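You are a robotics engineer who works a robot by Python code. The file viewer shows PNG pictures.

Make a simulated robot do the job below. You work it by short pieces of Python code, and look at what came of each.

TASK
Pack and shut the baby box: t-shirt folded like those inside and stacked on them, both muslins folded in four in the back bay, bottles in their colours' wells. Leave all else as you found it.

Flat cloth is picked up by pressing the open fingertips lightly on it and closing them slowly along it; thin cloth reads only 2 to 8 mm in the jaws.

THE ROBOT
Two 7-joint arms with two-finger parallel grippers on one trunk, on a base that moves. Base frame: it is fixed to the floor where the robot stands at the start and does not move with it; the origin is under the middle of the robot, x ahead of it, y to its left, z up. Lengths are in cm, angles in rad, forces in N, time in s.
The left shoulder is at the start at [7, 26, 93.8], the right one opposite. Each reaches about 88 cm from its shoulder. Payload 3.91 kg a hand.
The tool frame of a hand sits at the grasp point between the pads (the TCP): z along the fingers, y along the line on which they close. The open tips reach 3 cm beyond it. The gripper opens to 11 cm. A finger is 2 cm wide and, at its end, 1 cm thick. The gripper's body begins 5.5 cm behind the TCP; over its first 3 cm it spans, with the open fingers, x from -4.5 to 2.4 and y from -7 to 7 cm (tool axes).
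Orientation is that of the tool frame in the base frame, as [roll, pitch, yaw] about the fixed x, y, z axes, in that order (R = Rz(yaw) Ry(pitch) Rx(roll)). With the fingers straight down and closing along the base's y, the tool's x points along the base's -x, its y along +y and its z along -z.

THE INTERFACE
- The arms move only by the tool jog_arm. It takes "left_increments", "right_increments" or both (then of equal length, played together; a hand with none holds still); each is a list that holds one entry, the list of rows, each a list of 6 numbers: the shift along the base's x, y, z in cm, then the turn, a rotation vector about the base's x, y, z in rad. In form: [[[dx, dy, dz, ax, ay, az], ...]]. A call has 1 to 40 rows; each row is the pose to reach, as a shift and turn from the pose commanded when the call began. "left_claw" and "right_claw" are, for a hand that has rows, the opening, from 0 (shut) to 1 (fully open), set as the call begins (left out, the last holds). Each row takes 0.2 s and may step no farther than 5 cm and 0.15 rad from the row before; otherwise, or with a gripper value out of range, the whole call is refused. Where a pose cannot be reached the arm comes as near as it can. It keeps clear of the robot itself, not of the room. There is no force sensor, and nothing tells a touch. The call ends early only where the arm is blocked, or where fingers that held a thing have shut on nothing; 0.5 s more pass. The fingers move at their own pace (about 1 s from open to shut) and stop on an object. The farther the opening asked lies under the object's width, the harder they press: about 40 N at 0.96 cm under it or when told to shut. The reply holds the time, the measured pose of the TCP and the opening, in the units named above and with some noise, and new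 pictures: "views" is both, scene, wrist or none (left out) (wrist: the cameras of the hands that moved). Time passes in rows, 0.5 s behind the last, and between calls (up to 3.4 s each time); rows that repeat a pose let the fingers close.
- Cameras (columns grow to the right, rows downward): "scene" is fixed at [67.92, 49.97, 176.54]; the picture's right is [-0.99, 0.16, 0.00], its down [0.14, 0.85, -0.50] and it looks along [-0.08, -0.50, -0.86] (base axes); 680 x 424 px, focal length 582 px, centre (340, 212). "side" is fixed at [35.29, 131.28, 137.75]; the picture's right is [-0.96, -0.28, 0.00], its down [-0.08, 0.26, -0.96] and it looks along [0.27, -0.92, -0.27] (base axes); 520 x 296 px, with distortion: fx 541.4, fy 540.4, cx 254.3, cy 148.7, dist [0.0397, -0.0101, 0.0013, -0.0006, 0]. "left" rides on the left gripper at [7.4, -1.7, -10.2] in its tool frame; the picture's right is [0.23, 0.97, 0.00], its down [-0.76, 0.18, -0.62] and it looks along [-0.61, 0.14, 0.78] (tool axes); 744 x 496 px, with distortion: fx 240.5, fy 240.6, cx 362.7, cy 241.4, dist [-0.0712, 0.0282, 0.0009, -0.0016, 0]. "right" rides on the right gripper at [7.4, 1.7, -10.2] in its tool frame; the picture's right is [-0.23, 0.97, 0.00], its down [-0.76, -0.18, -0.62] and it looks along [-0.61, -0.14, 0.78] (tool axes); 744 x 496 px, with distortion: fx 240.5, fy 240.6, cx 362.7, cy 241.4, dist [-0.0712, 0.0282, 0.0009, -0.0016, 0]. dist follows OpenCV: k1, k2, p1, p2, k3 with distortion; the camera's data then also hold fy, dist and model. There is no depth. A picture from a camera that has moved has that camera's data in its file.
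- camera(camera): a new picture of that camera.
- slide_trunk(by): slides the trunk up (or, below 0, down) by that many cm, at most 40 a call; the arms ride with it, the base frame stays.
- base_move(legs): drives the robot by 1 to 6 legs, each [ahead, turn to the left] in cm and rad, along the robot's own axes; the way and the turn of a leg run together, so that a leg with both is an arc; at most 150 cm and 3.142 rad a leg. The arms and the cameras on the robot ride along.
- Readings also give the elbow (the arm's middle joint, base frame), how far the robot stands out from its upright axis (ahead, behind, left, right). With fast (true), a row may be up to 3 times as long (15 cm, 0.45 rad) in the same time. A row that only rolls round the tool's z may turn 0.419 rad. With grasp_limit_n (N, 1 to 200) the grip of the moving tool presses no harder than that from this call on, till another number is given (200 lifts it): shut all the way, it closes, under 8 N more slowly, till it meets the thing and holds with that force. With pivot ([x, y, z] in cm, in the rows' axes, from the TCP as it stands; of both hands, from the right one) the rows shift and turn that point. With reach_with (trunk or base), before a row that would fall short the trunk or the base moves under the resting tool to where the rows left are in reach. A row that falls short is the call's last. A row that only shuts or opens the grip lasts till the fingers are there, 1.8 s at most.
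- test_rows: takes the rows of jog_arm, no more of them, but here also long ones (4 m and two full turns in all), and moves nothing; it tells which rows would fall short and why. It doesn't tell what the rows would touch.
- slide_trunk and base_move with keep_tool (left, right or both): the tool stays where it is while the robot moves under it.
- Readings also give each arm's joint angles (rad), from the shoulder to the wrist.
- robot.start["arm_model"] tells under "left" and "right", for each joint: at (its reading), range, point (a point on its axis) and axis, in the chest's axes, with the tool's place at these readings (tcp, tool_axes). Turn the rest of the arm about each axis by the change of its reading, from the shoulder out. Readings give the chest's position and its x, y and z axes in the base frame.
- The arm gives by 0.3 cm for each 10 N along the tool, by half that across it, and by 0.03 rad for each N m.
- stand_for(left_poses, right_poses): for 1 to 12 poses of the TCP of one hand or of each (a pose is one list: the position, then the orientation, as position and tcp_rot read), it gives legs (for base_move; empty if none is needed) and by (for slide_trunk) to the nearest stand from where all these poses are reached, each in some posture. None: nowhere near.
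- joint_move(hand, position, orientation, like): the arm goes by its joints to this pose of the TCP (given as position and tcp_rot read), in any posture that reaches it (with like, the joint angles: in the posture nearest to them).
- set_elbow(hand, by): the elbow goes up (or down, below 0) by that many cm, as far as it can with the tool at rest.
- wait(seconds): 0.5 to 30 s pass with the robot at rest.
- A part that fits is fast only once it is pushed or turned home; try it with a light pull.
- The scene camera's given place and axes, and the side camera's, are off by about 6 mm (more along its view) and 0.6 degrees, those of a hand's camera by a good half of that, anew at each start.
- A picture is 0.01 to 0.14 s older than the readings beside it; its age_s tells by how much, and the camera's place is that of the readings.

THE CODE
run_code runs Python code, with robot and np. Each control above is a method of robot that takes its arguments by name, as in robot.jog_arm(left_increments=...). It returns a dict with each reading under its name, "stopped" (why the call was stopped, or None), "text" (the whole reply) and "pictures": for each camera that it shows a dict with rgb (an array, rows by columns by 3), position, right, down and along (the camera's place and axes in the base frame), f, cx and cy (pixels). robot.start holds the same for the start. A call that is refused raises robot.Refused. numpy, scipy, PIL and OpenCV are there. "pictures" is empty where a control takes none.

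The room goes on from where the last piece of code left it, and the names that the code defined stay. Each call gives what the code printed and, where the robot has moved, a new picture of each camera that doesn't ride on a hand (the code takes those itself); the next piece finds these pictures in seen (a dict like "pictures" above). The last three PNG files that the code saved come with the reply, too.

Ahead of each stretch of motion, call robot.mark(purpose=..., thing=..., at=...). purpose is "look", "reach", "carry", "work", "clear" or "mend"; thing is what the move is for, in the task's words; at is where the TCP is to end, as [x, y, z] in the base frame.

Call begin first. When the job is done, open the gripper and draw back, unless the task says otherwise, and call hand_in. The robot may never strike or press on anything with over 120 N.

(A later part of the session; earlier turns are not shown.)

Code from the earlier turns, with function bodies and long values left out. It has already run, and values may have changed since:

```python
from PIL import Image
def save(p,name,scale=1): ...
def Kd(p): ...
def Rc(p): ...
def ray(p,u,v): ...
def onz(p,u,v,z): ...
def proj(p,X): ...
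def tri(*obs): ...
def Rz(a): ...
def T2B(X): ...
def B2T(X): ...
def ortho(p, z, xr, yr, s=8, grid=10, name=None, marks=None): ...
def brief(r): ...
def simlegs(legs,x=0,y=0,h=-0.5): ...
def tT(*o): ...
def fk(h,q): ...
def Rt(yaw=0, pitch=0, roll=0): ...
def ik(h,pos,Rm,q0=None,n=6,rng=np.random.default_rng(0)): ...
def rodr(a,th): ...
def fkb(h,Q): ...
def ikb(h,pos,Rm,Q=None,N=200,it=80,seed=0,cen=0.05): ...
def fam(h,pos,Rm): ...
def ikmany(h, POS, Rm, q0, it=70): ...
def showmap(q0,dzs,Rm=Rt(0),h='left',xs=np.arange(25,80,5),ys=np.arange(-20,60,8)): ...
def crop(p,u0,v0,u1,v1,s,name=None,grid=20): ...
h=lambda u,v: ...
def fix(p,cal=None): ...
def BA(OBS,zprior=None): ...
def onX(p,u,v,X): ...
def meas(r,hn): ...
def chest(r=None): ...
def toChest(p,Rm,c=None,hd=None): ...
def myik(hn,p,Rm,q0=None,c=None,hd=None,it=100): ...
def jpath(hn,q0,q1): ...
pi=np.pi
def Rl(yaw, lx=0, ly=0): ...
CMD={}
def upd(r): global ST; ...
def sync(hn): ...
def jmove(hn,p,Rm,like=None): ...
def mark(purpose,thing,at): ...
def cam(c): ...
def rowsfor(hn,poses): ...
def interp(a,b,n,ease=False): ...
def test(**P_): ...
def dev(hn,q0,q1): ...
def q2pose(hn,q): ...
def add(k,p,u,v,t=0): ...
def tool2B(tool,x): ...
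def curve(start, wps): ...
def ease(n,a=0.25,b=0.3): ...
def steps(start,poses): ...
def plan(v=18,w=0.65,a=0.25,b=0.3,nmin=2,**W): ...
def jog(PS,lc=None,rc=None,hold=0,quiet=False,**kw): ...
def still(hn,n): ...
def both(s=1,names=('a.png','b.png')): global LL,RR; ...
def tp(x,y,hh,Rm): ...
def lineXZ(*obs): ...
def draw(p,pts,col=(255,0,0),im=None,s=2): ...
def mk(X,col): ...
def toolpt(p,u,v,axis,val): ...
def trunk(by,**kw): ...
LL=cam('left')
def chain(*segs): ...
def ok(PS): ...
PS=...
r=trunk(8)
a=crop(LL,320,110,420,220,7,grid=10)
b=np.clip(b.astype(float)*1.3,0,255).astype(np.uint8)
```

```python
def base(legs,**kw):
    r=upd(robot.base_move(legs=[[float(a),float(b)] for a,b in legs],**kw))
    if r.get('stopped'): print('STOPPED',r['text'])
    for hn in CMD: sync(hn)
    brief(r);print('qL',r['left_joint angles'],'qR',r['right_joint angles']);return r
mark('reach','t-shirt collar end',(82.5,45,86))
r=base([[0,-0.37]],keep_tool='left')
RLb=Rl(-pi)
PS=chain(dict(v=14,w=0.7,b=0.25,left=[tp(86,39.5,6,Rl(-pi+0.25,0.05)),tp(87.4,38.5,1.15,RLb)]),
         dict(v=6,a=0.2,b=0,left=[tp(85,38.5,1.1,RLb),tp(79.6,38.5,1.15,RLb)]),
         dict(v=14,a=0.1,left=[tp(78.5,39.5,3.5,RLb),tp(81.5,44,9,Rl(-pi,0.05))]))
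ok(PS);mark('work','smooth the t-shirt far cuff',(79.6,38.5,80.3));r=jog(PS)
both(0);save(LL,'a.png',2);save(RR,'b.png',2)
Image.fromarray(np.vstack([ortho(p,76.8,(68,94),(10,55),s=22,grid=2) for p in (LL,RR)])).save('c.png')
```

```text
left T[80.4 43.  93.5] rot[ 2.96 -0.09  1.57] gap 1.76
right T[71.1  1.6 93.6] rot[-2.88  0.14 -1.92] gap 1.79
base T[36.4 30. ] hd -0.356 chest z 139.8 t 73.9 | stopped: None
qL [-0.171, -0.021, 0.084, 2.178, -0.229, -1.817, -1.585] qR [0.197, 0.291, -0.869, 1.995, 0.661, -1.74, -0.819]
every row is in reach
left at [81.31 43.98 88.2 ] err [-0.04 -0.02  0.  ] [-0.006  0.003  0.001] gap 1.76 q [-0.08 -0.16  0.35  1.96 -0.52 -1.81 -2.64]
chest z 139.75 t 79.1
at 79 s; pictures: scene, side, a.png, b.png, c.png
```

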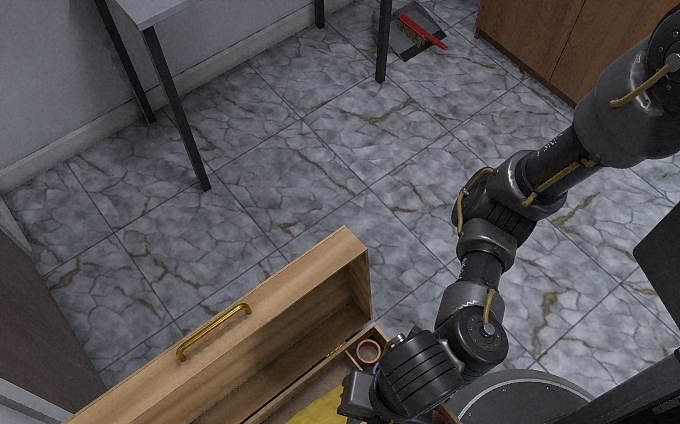

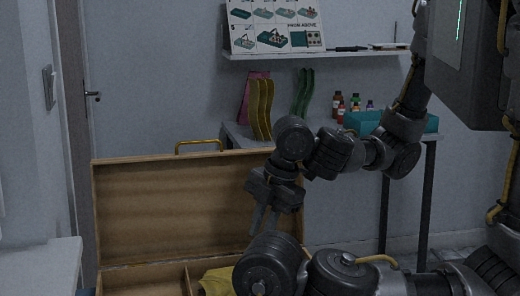

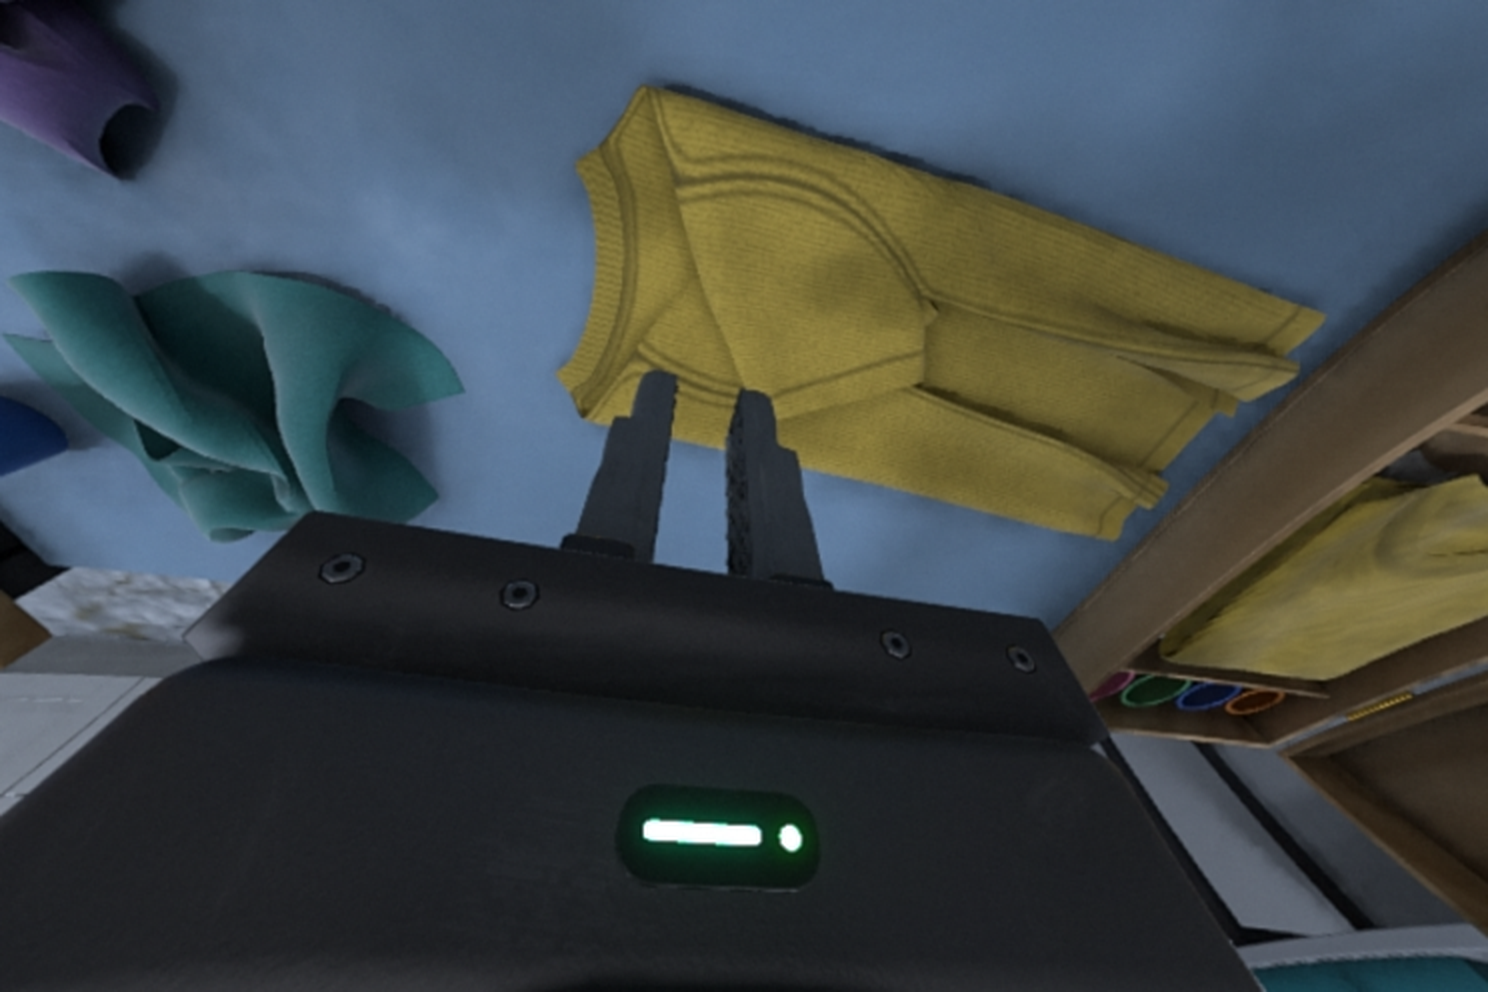

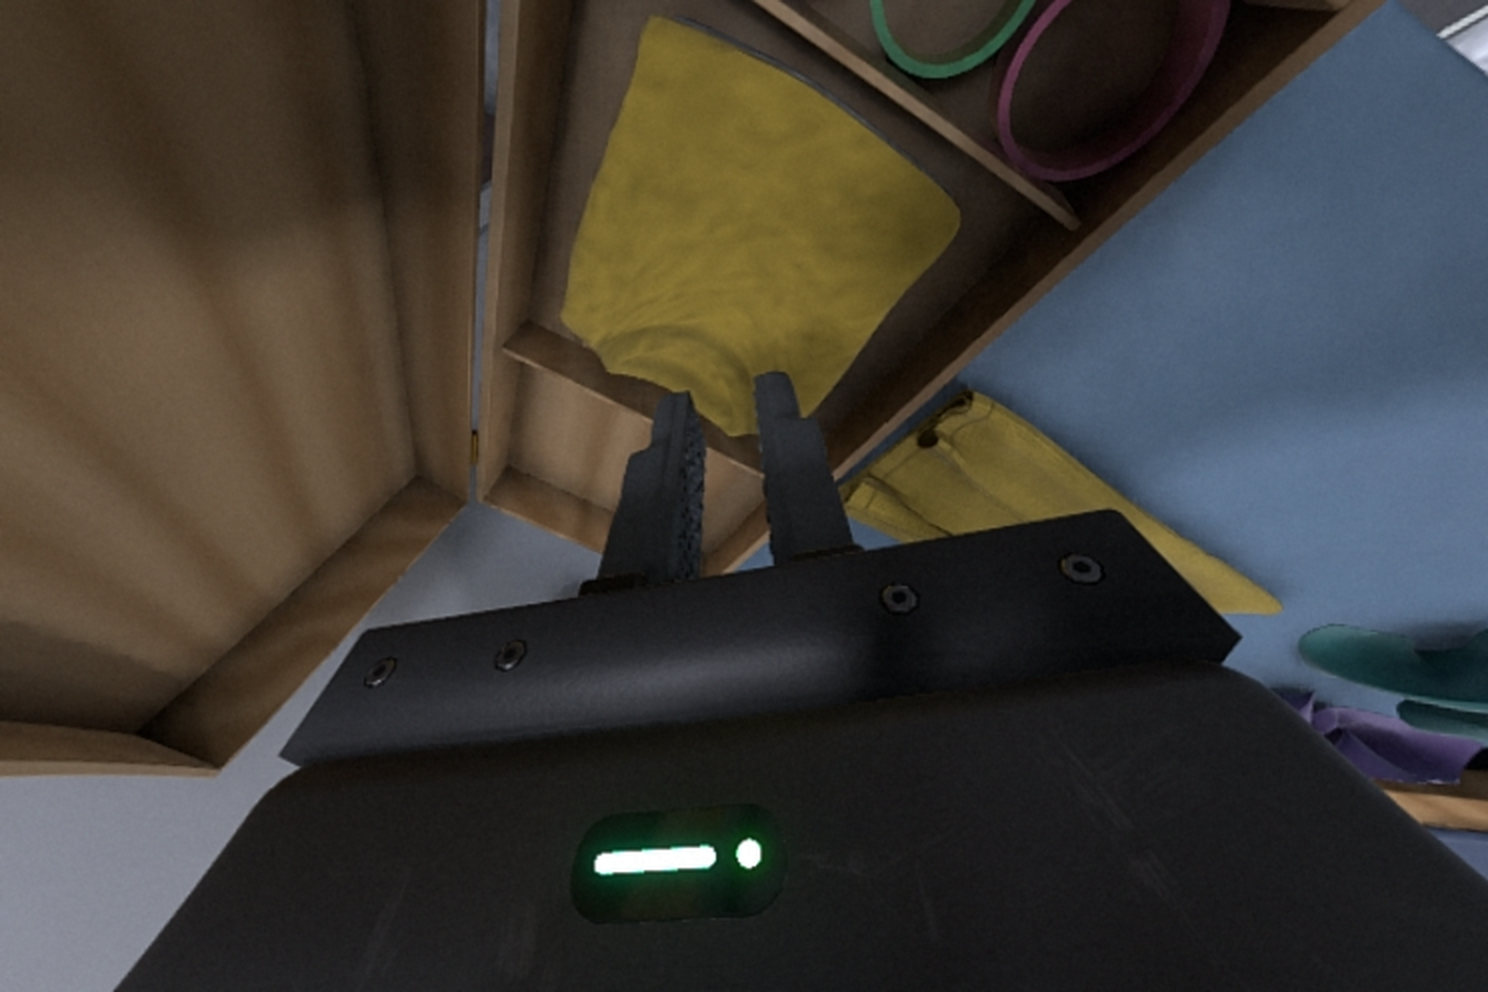

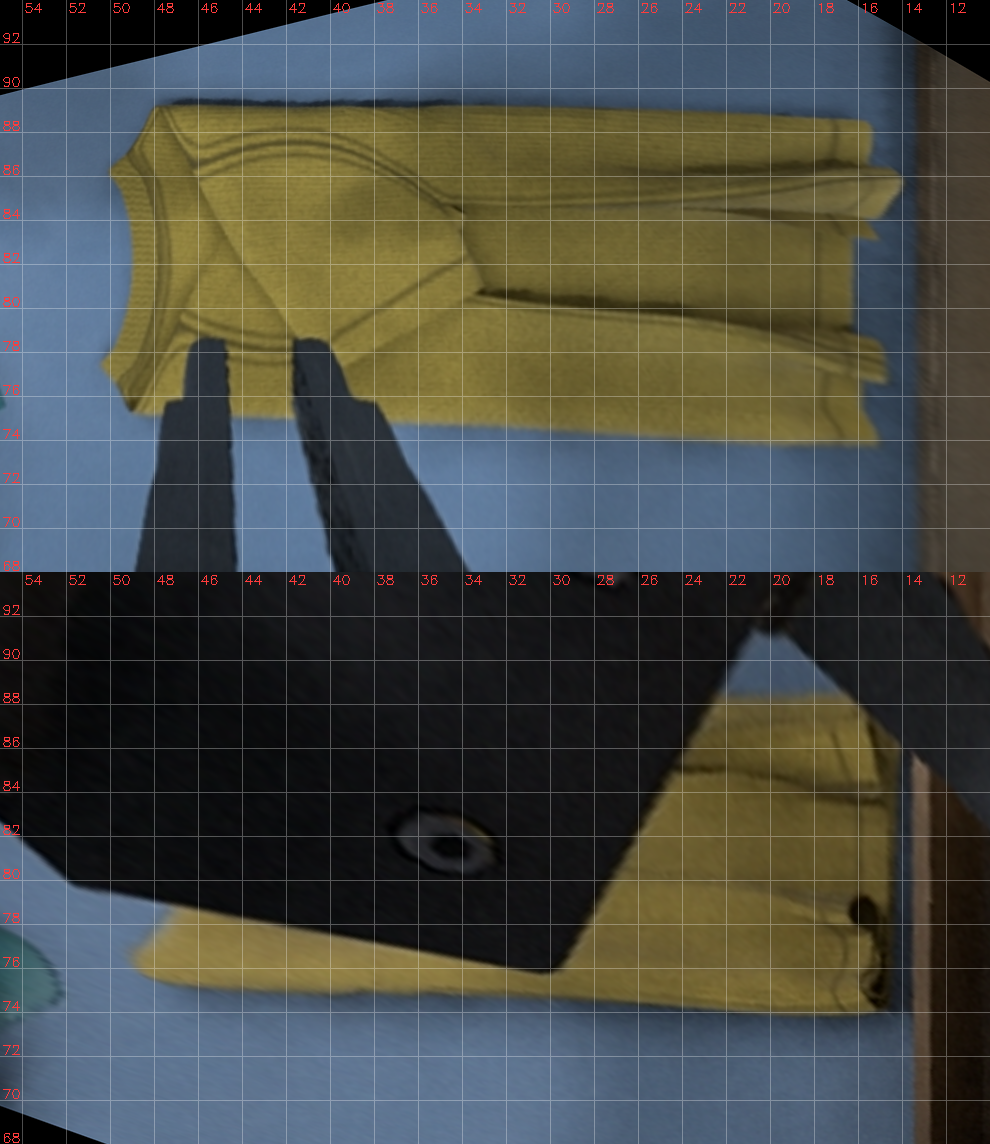

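```python
BOXV=[RR]
mark('reach','t-shirt collar end',(82.6,45.3,79.2))
PS=plan(v=10,b=0.5,left=[tp(82.6,45.05,2.5,Rl(-pi,0,-0.06)),tp(82.6,45.05,-0.03,Rl(-pi,0,-0.07))])
ok(PS);r=jog(PS,lc=6.3,grasp_limit_n=20)
LL=cam('left');crop(LL,150,40,600,340,3,'a.png',grid=50)
```

```text
every row is in reach
left at [82.65 45.26 79.42] err [ 0.05 -0.    0.26] [ 0.003 -0.002  0.001] gap 6.34 q [-0.05 -0.08  0.38  1.62 -0.52 -1.55 -2.65]
chest z 139.76 t 81.0
at 81 s; pictures: scene, side, a.png
```

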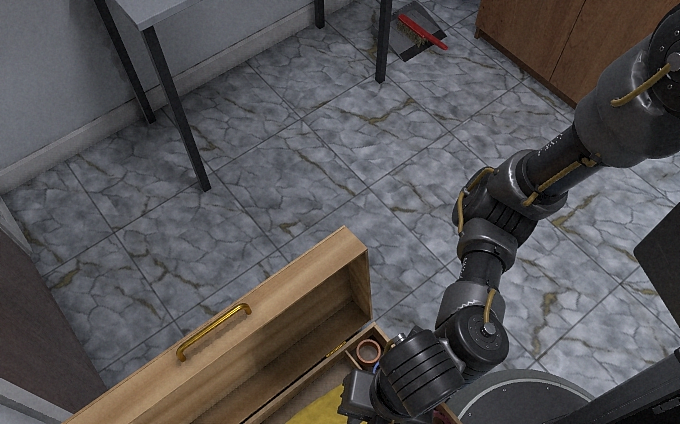

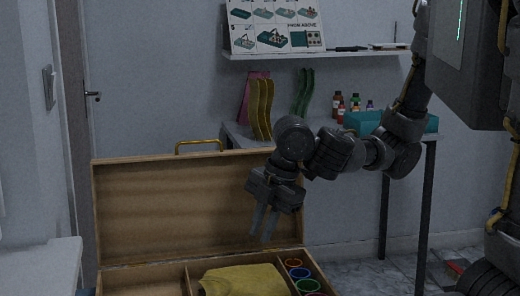

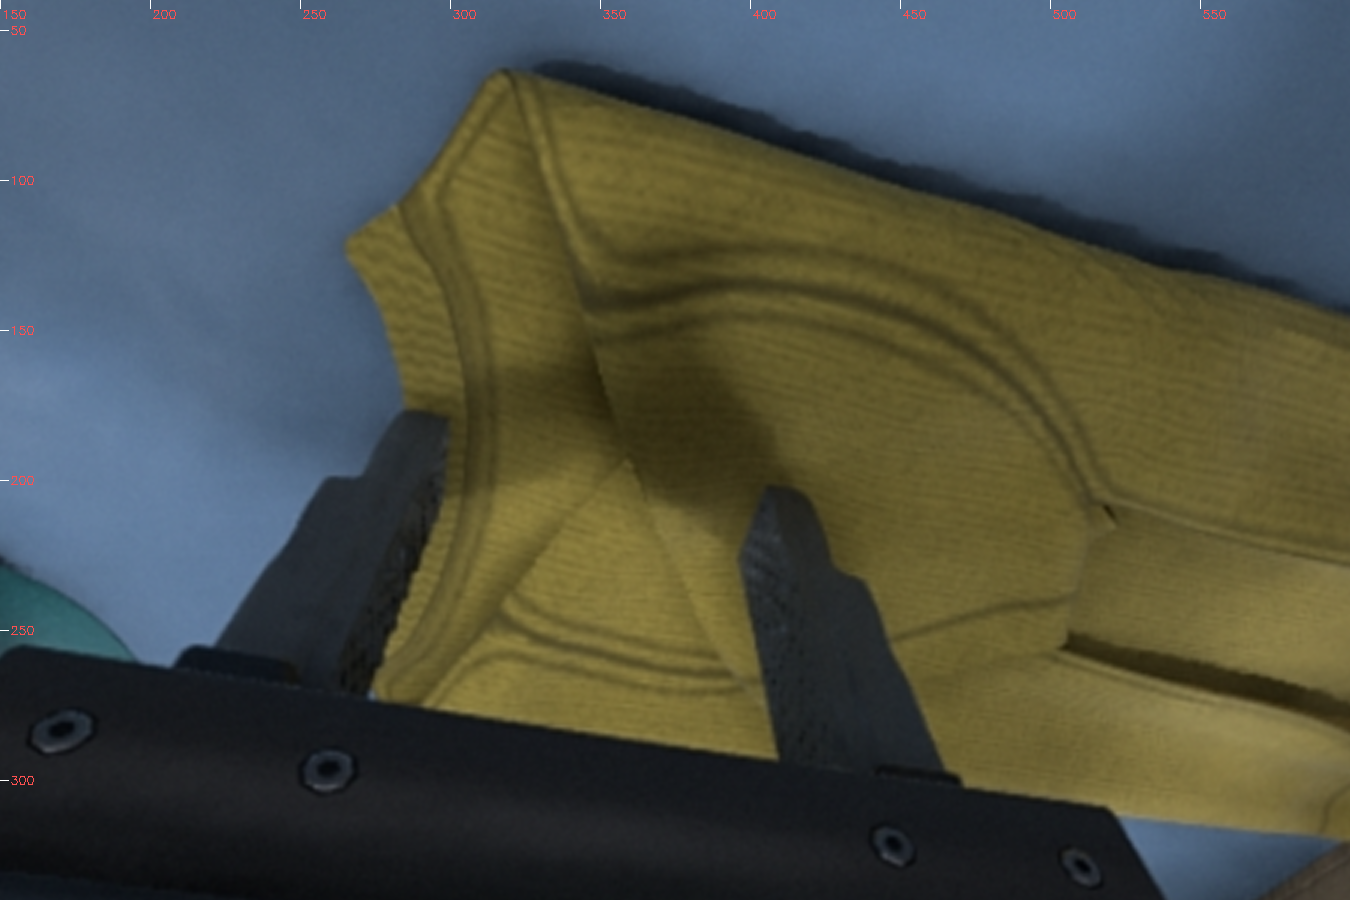

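```python
mark('work','pinch the t-shirt collar end',(82.6,45.6,79.2))
ps=[]
for i in range(24):
    g=max(0.8,6.3-1.35*0.2*(i+0.0))
    ly=-min(0.2,0.47/(g+0.6))
    ps.append(tp(82.6,45.05,0.0+0.08*i/23,Rl(-pi,0,ly)))
r=jog({'left':ps},lc=0,grasp_limit_n=7.5)
LL=cam('left');crop(LL,150,40,600,340,3,'a.png',grid=50)
```

```text
left at [82.6  45.6  79.45] err [-0.   -0.04  0.23] [-0.005 -0.007 -0.003] gap 0.64 q [ 0.04 -0.19  0.73  1.58 -0.89 -1.55 -2.62]
chest z 139.8 t 86.1
at 86 s; pictures: scene, side, a.png
```

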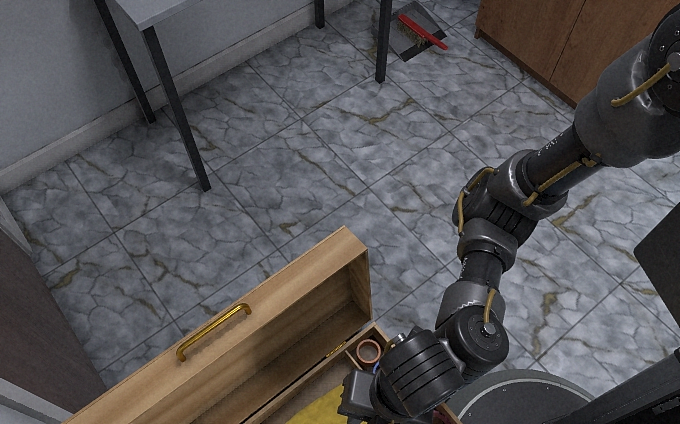

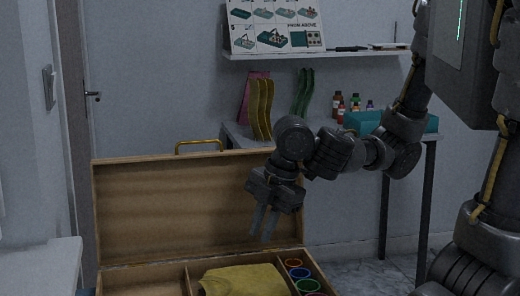

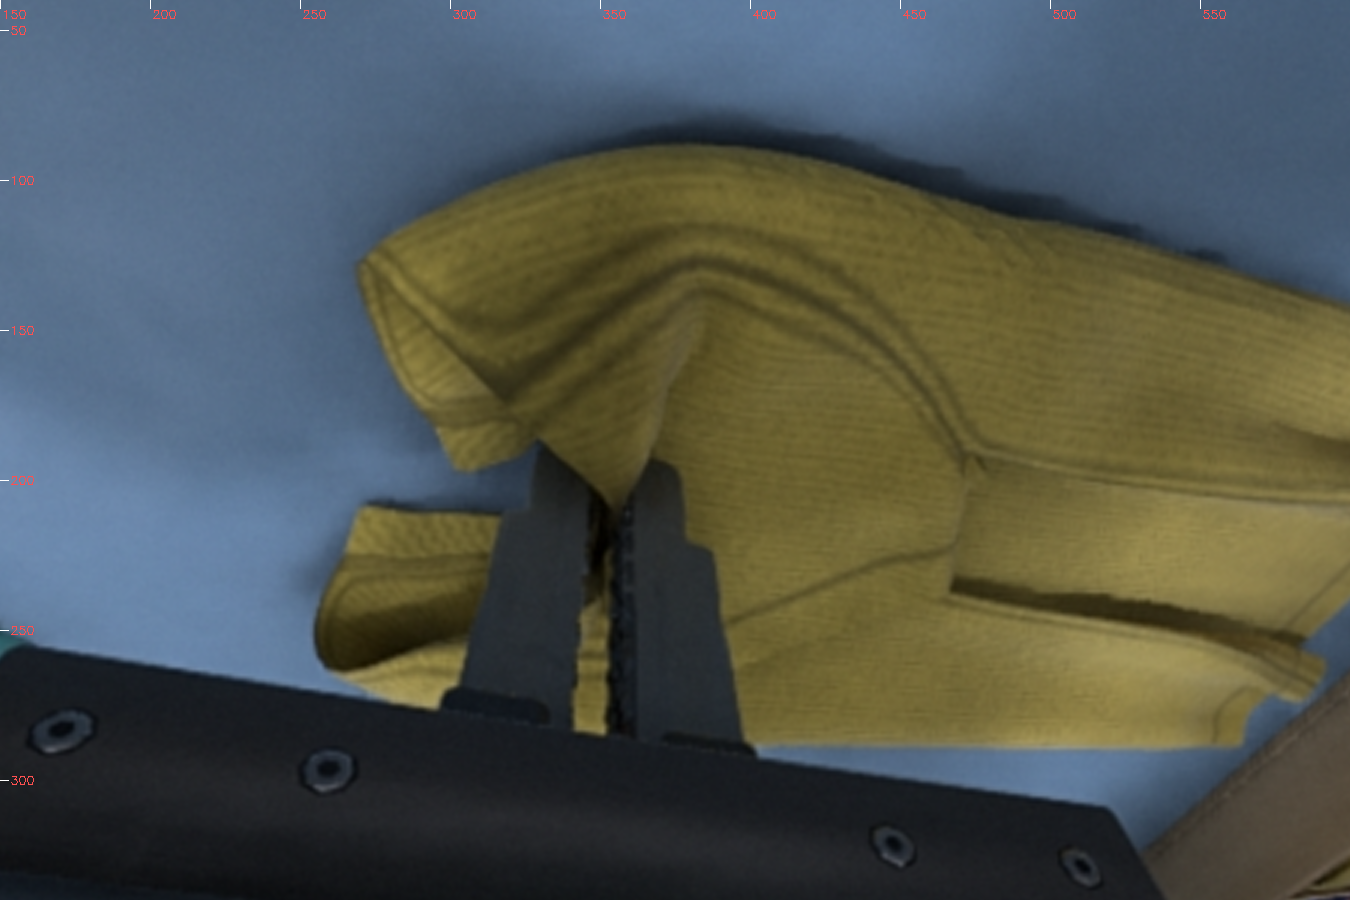

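```python
mark('work','fold the t-shirt in half',(82.2,25,82))
full=plan(v=10,w=0.45,left=[tp(82.6,44.3,4,Rl(-pi,0,-0.12)),tp(82.5,38,9,Rl(-pi,0,0.15)),tp(82.3,31,7.5,Rl(-pi,0,0.42)),tp(82.2,26.5,3.2,Rl(-pi,0,0.62)),tp(82.2,19,4,Rl(-pi,0,0.62))])
test(**full)
PS=plan(v=10,w=0.45,left=[tp(82.6,44.3,4,Rl(-pi,0,-0.12)),tp(82.5,38,9,Rl(-pi,0,0.15)),tp(82.3,31,7.5,Rl(-pi,0,0.42))])
ok(PS);r=jog(PS,lc=0,grasp_limit_n=20)
both(0);save(LL,'a.png',2);save(RR,'b.png',2)
Image.fromarray(np.vstack([ortho(p,76.5,(68,94),(10,55),s=22,grid=2) for p in (LL,RR)])).save('c.png')
```

```text
left hand would fall short: row 3, 4, 5, 6, 7, 8, 22, 23, 24, 25, 26, 27 (row 3: the arm would meet the robot's body; short by 0.6 cm and 0.017 rad; no clear posture reaches the last pose from here; it does with the base 10.0 cm ahead and 0.0 to the left and the trunk moved by -15.0; it does with the tool turned by [-0.087, -0.227, -0.105] rad about the base axes; with reach_with the robot looks for a place from which the rows are in reach)
left hand would fall short: row 3, 4, 5, 6, 7 (row 3: the arm would meet the robot's body; short by 1.2 cm and 0.017 rad; another posture of the arm reaches the last pose; with reach_with the robot looks for a place from which the rows are in reach)
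Traceback (most recent call last):
  File "code46", line 5, in <module>
    ok(PS);r=jog(PS,lc=0,grasp_limit_n=20)
    ~~^^^^
  File "code40", line 9, in ok
    t=test(**PS);assert 'every row' in t['text']
                        ^^^^^^^^^^^^^^^^^^^^^^^^
AssertionError
at 86 s; pictures: scene, side
```

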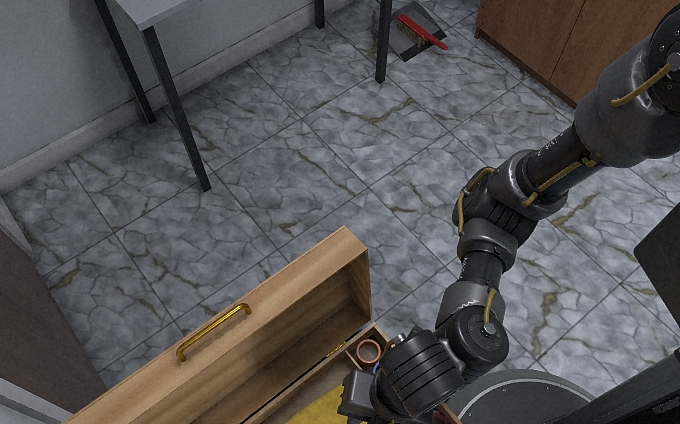

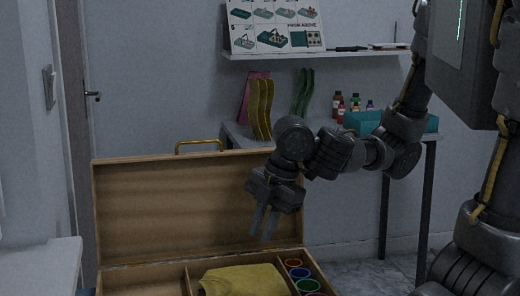

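```python
def short(PS):
    r=robot.test_rows(**{hn+'_increments':[rowsfor(hn,ps)] for hn,ps in PS.items()});return r['text'][:170].replace('\n',' | ')
for l0,l1,lx,le in [(0.0,0.2,0,0.5),(0.05,0.25,0.15,0.5),(0.0,0.2,0.25,0.45),(0.0,0.15,0.1,0.35),(0.0,0.15,-0.1,0.35),(0.0,0.15,0.3,0.3)]:
    full=plan(v=10,w=0.45,left=[tp(82.6,44,4,Rl(-pi,lx*.5,l0)),tp(82.5,38,8.5,Rl(-pi,lx,l1)),tp(82.3,31,7.5,Rl(-pi,lx,(l1+le)/2)),tp(82.2,26.5,3.2,Rl(-pi,lx*.5,le)),tp(82.2,19,4,Rl(-pi,lx*.5,le))])
    print(l0,l1,lx,le,len(full['left']),short(full))
```

```text
0.0 0.2 0 0.5 26 left hand would fall short: row 24, 25, 26 (row 24: the arm would meet the robot's body; short by 0.6 cm and 0.0 rad; the last pose is in reach with the trunk moved by -1
0.05 0.25 0.15 0.5 26 left hand would fall short: row 25, 26 (row 25: the arm would meet the robot's body; short by 0.5 cm and 0.0 rad; the last pose is in reach with the trunk moved by -5.0 c
0.0 0.2 0.25 0.45 26 every row is in reach
0.0 0.15 0.1 0.35 26 every row is in reach
0.0 0.15 -0.1 0.35 26 every row is in reach
0.0 0.15 0.3 0.3 26 every row is in reach
at 86 s; pictures: scene, side
```

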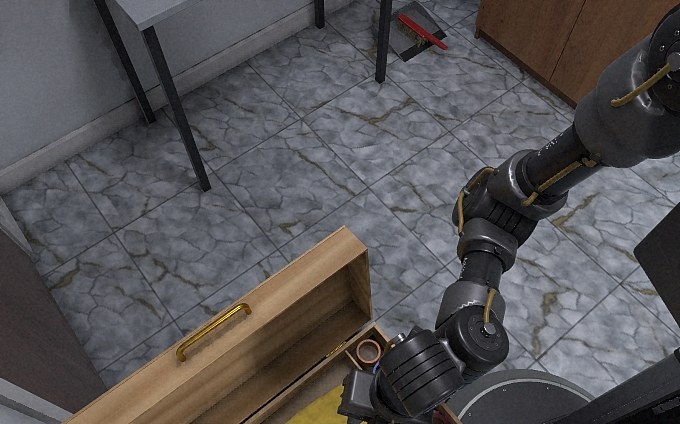

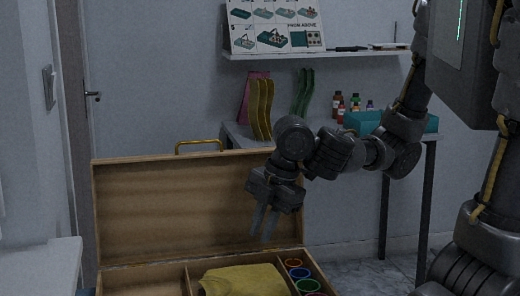

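```python
PS=plan(v=10,w=0.45,left=[tp(82.6,44,4,Rl(-pi,0,0)),tp(82.5,38,8.5,Rl(-pi,0,0.22)),tp(82.3,31,7.5,Rl(-pi,0,0.42))])
ok(PS);r=jog(PS,lc=0,grasp_limit_n=20)
both(0);save(LL,'a.png',2);save(RR,'b.png',2)
Image.fromarray(np.vstack([ortho(p,76.5,(68,94),(10,55),s=22,grid=2) for p in (LL,RR)])).save('c.png')
```

```text
every row is in reach
left at [82.29 29.8  86.44] err [-0.01  0.02  0.  ] [-0.002 -0.003 -0.003] gap 0.64 q [ 0.27  0.04 -0.55  1.46 -0.24 -2.   -2.05]
chest z 139.84 t 89.6
at 90 s; pictures: scene, side, a.png, b.png, c.png
```

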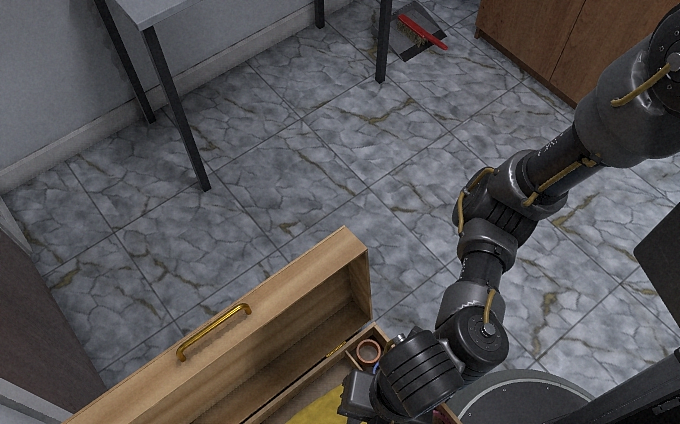

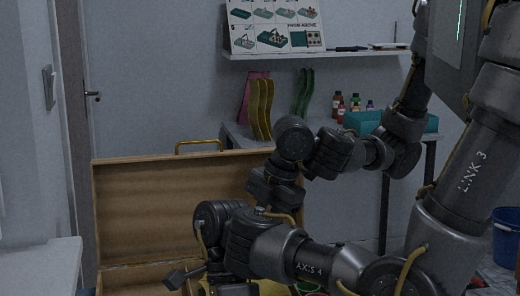

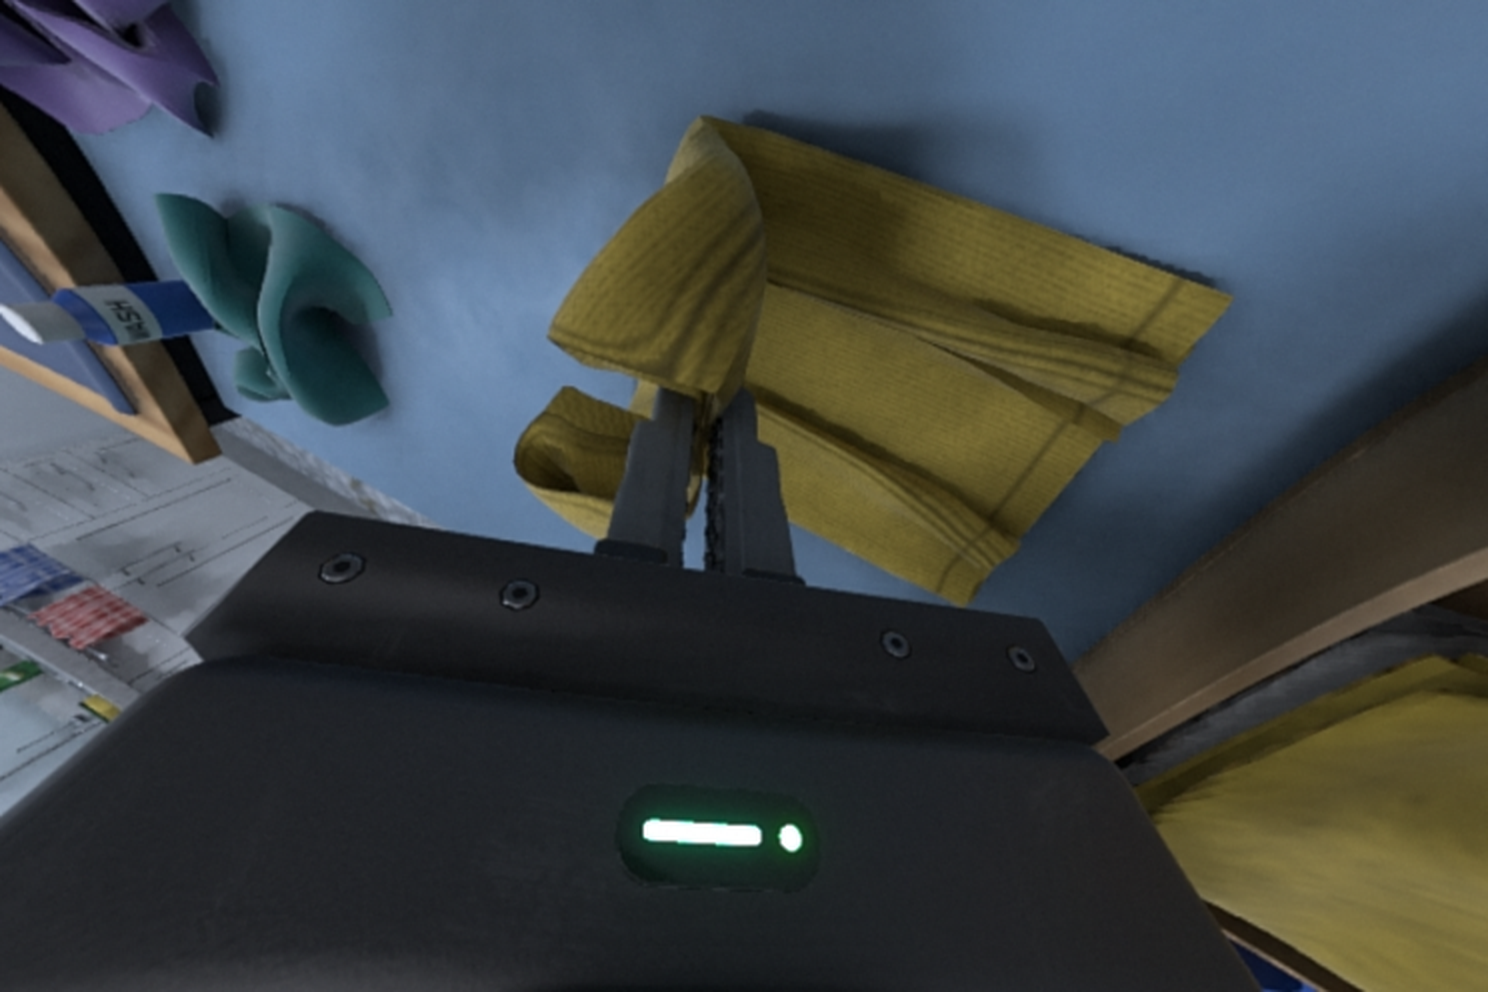

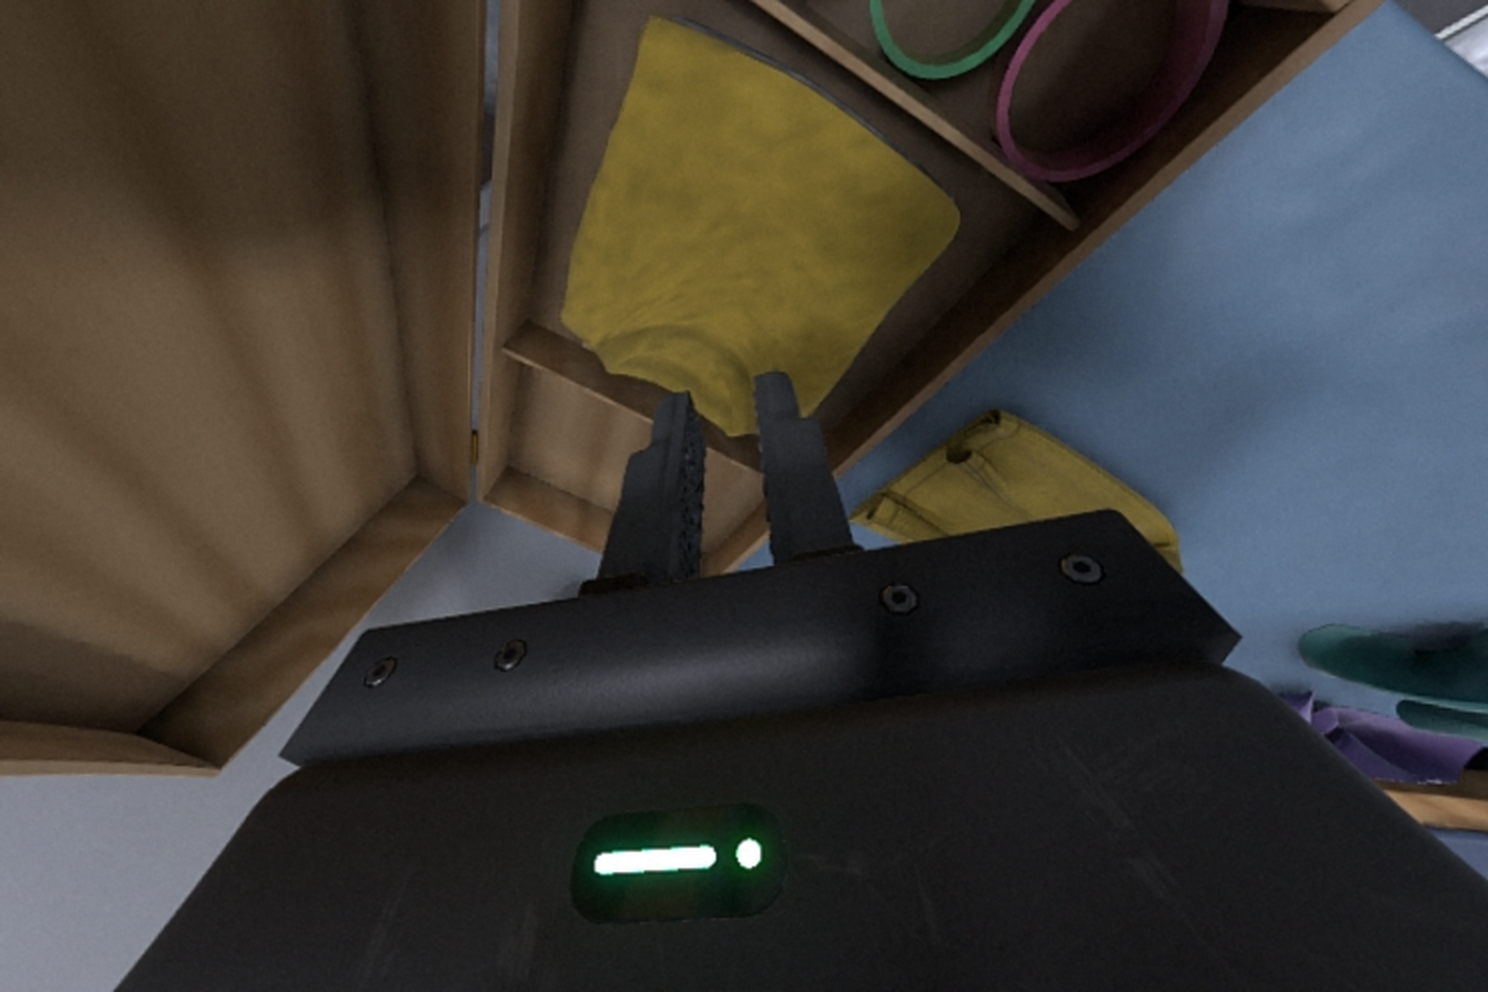

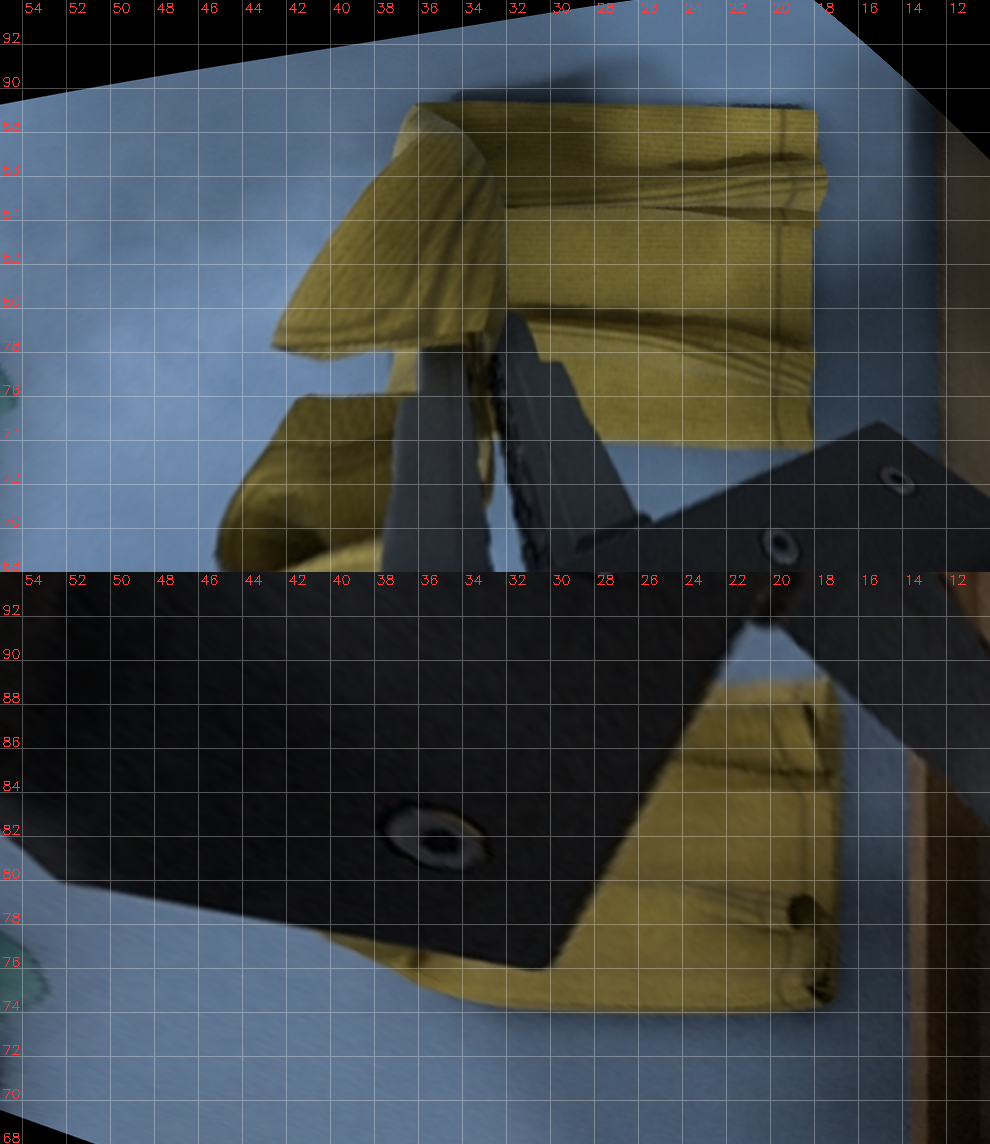

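```python
for le in (0.75,0.65,0.55):
    PS=plan(v=8,w=0.45,left=[tp(82.2,27.8,5.2,Rl(-pi,0.03,(0.42+le)/2)),tp(82.1,26.0,2.4,Rl(-pi,0.05,le))])
    s=short(PS);print(le,s)
    if 'every' in s: break
ok(PS);r=jog(PS)
both(0);save(LL,'a.png',2)
Image.fromarray(np.vstack([ortho(p,77,(68,94),(10,45),s=22,grid=2) for p in (LL,RR)])).save('c.png')
```

```text
0.75 every row is in reach
every row is in reach
left at [82.   23.94 80.82] err [ 0.04 -0.02  0.03] [0.002 0.003 0.003] gap 0.64 q [ 0.57 -0.22 -0.87  0.6  -0.18 -1.81 -1.84]
chest z 139.84 t 91.8
at 92 s; pictures: scene, side, a.png, c.png
```

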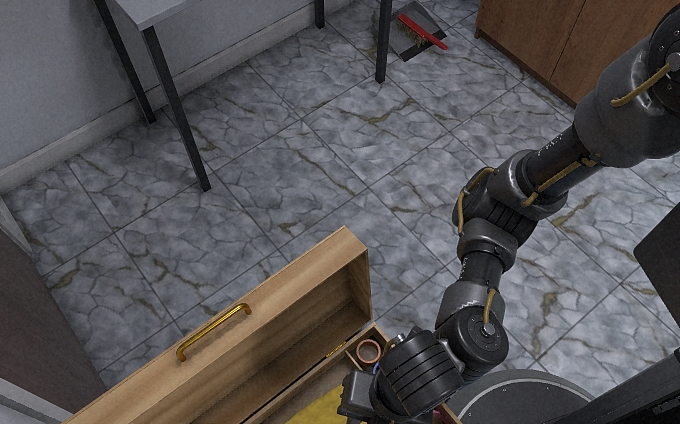

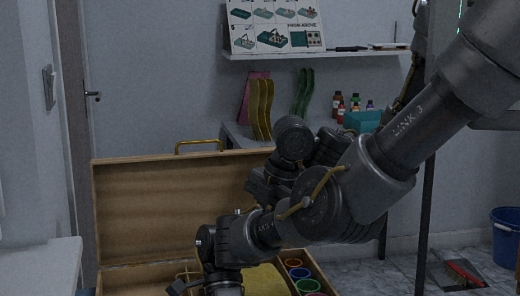

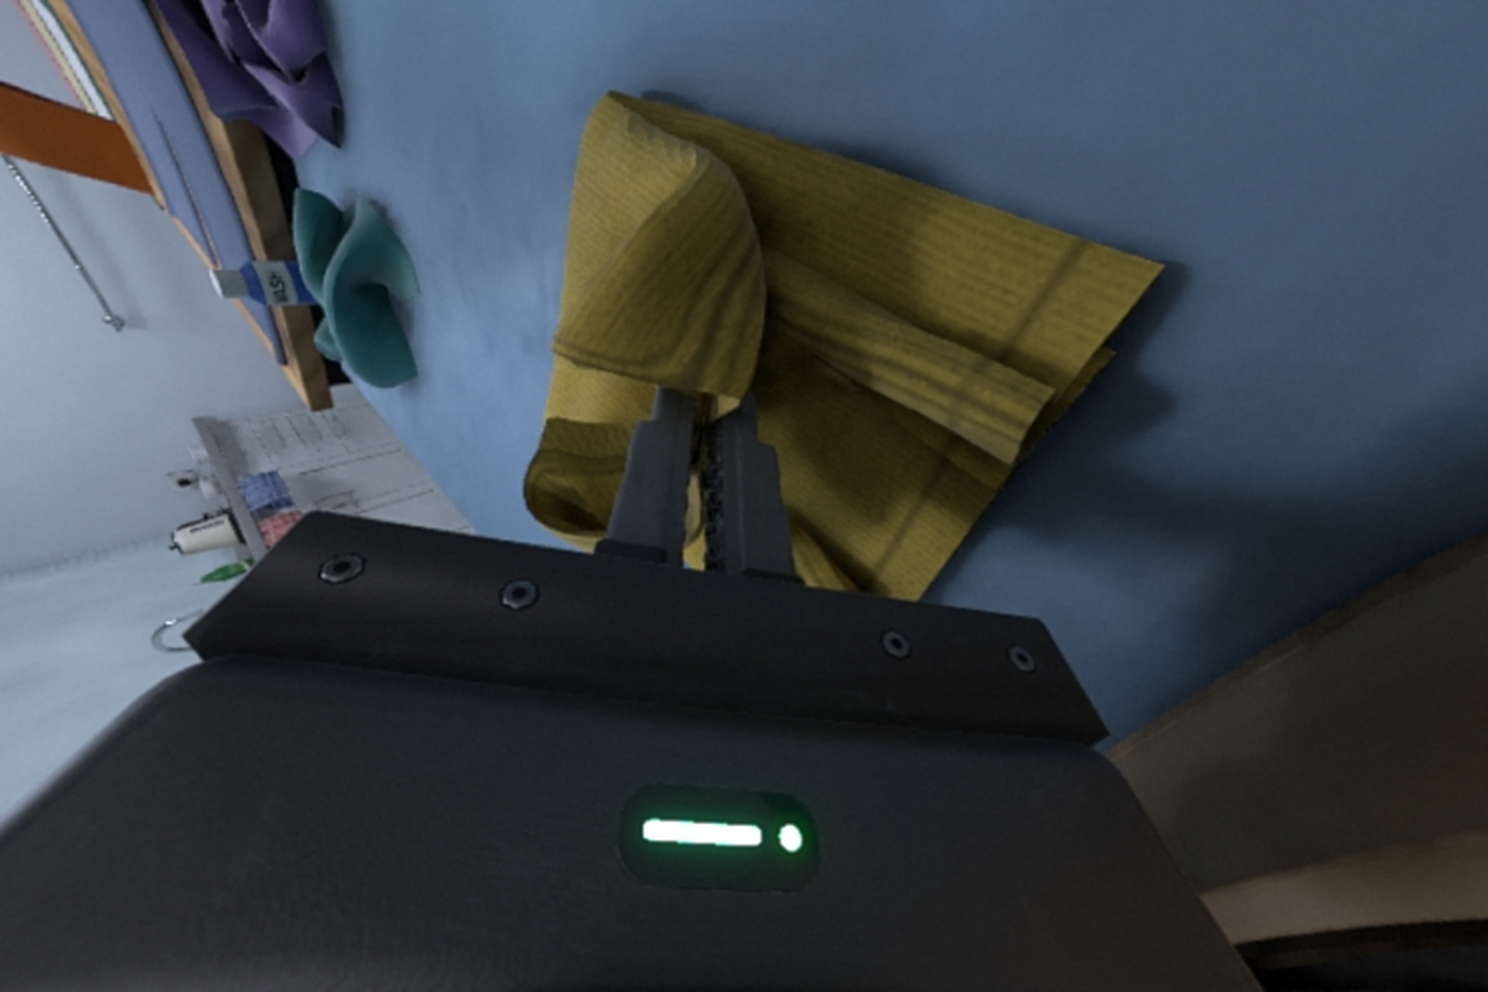

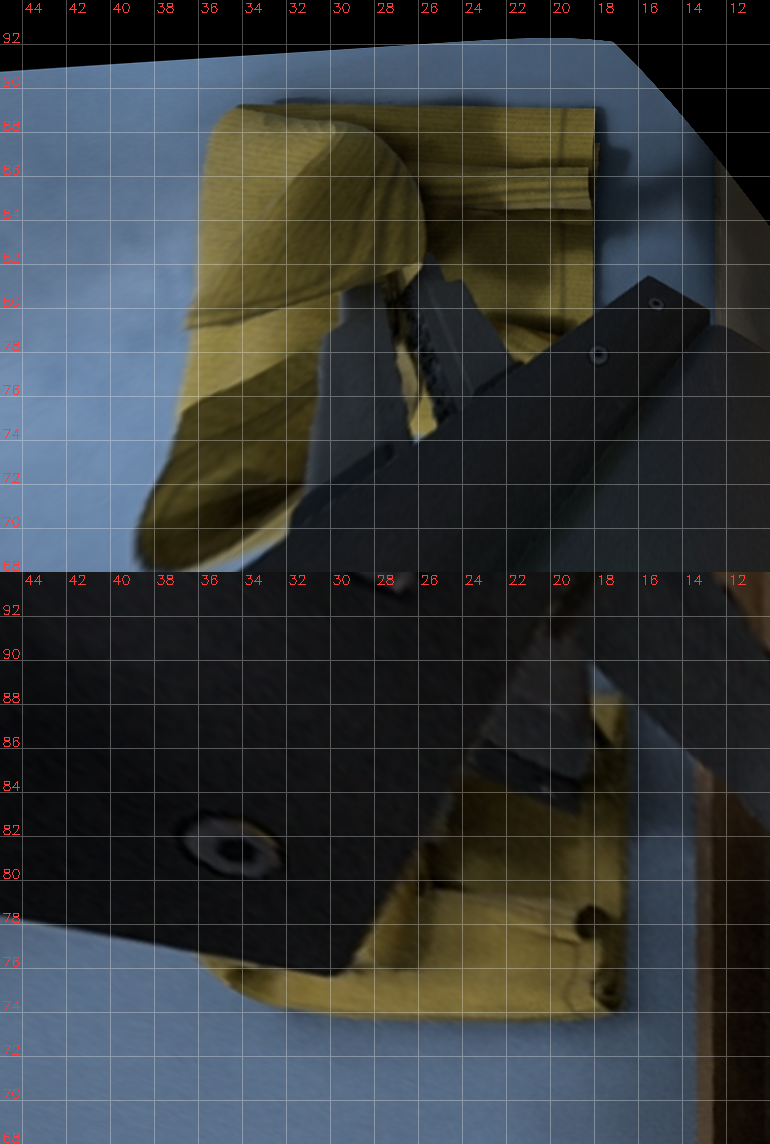

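```python
mark('clear','t-shirt collar end',(82.1,20,82))
PS=plan(v=5,w=0.3,a=0.5,left=[tp(82.1,24.2,2.6,Rl(-pi,0.06,0.66)),tp(82.1,22,3.0,Rl(-pi,0.08,0.55))])
ok(PS);r=jog(PS,lc=1.6)
both(0);save(LL,'a.png',2)
Image.fromarray(np.vstack([ortho(p,77.5,(68,94),(10,45),s=22,grid=2) for p in (LL,RR)])).save('c.png')
```

```text
every row is in reach
left at [81.9  20.43 81.77] err [ 0.03 -0.01  0.02] [ 0.    -0.004  0.004] gap 1.63 q [ 0.52 -0.17 -0.83  0.84 -0.2  -1.79 -1.82]
chest z 139.84 t 93.4
at 93 s; pictures: scene, side, a.png, c.png
```

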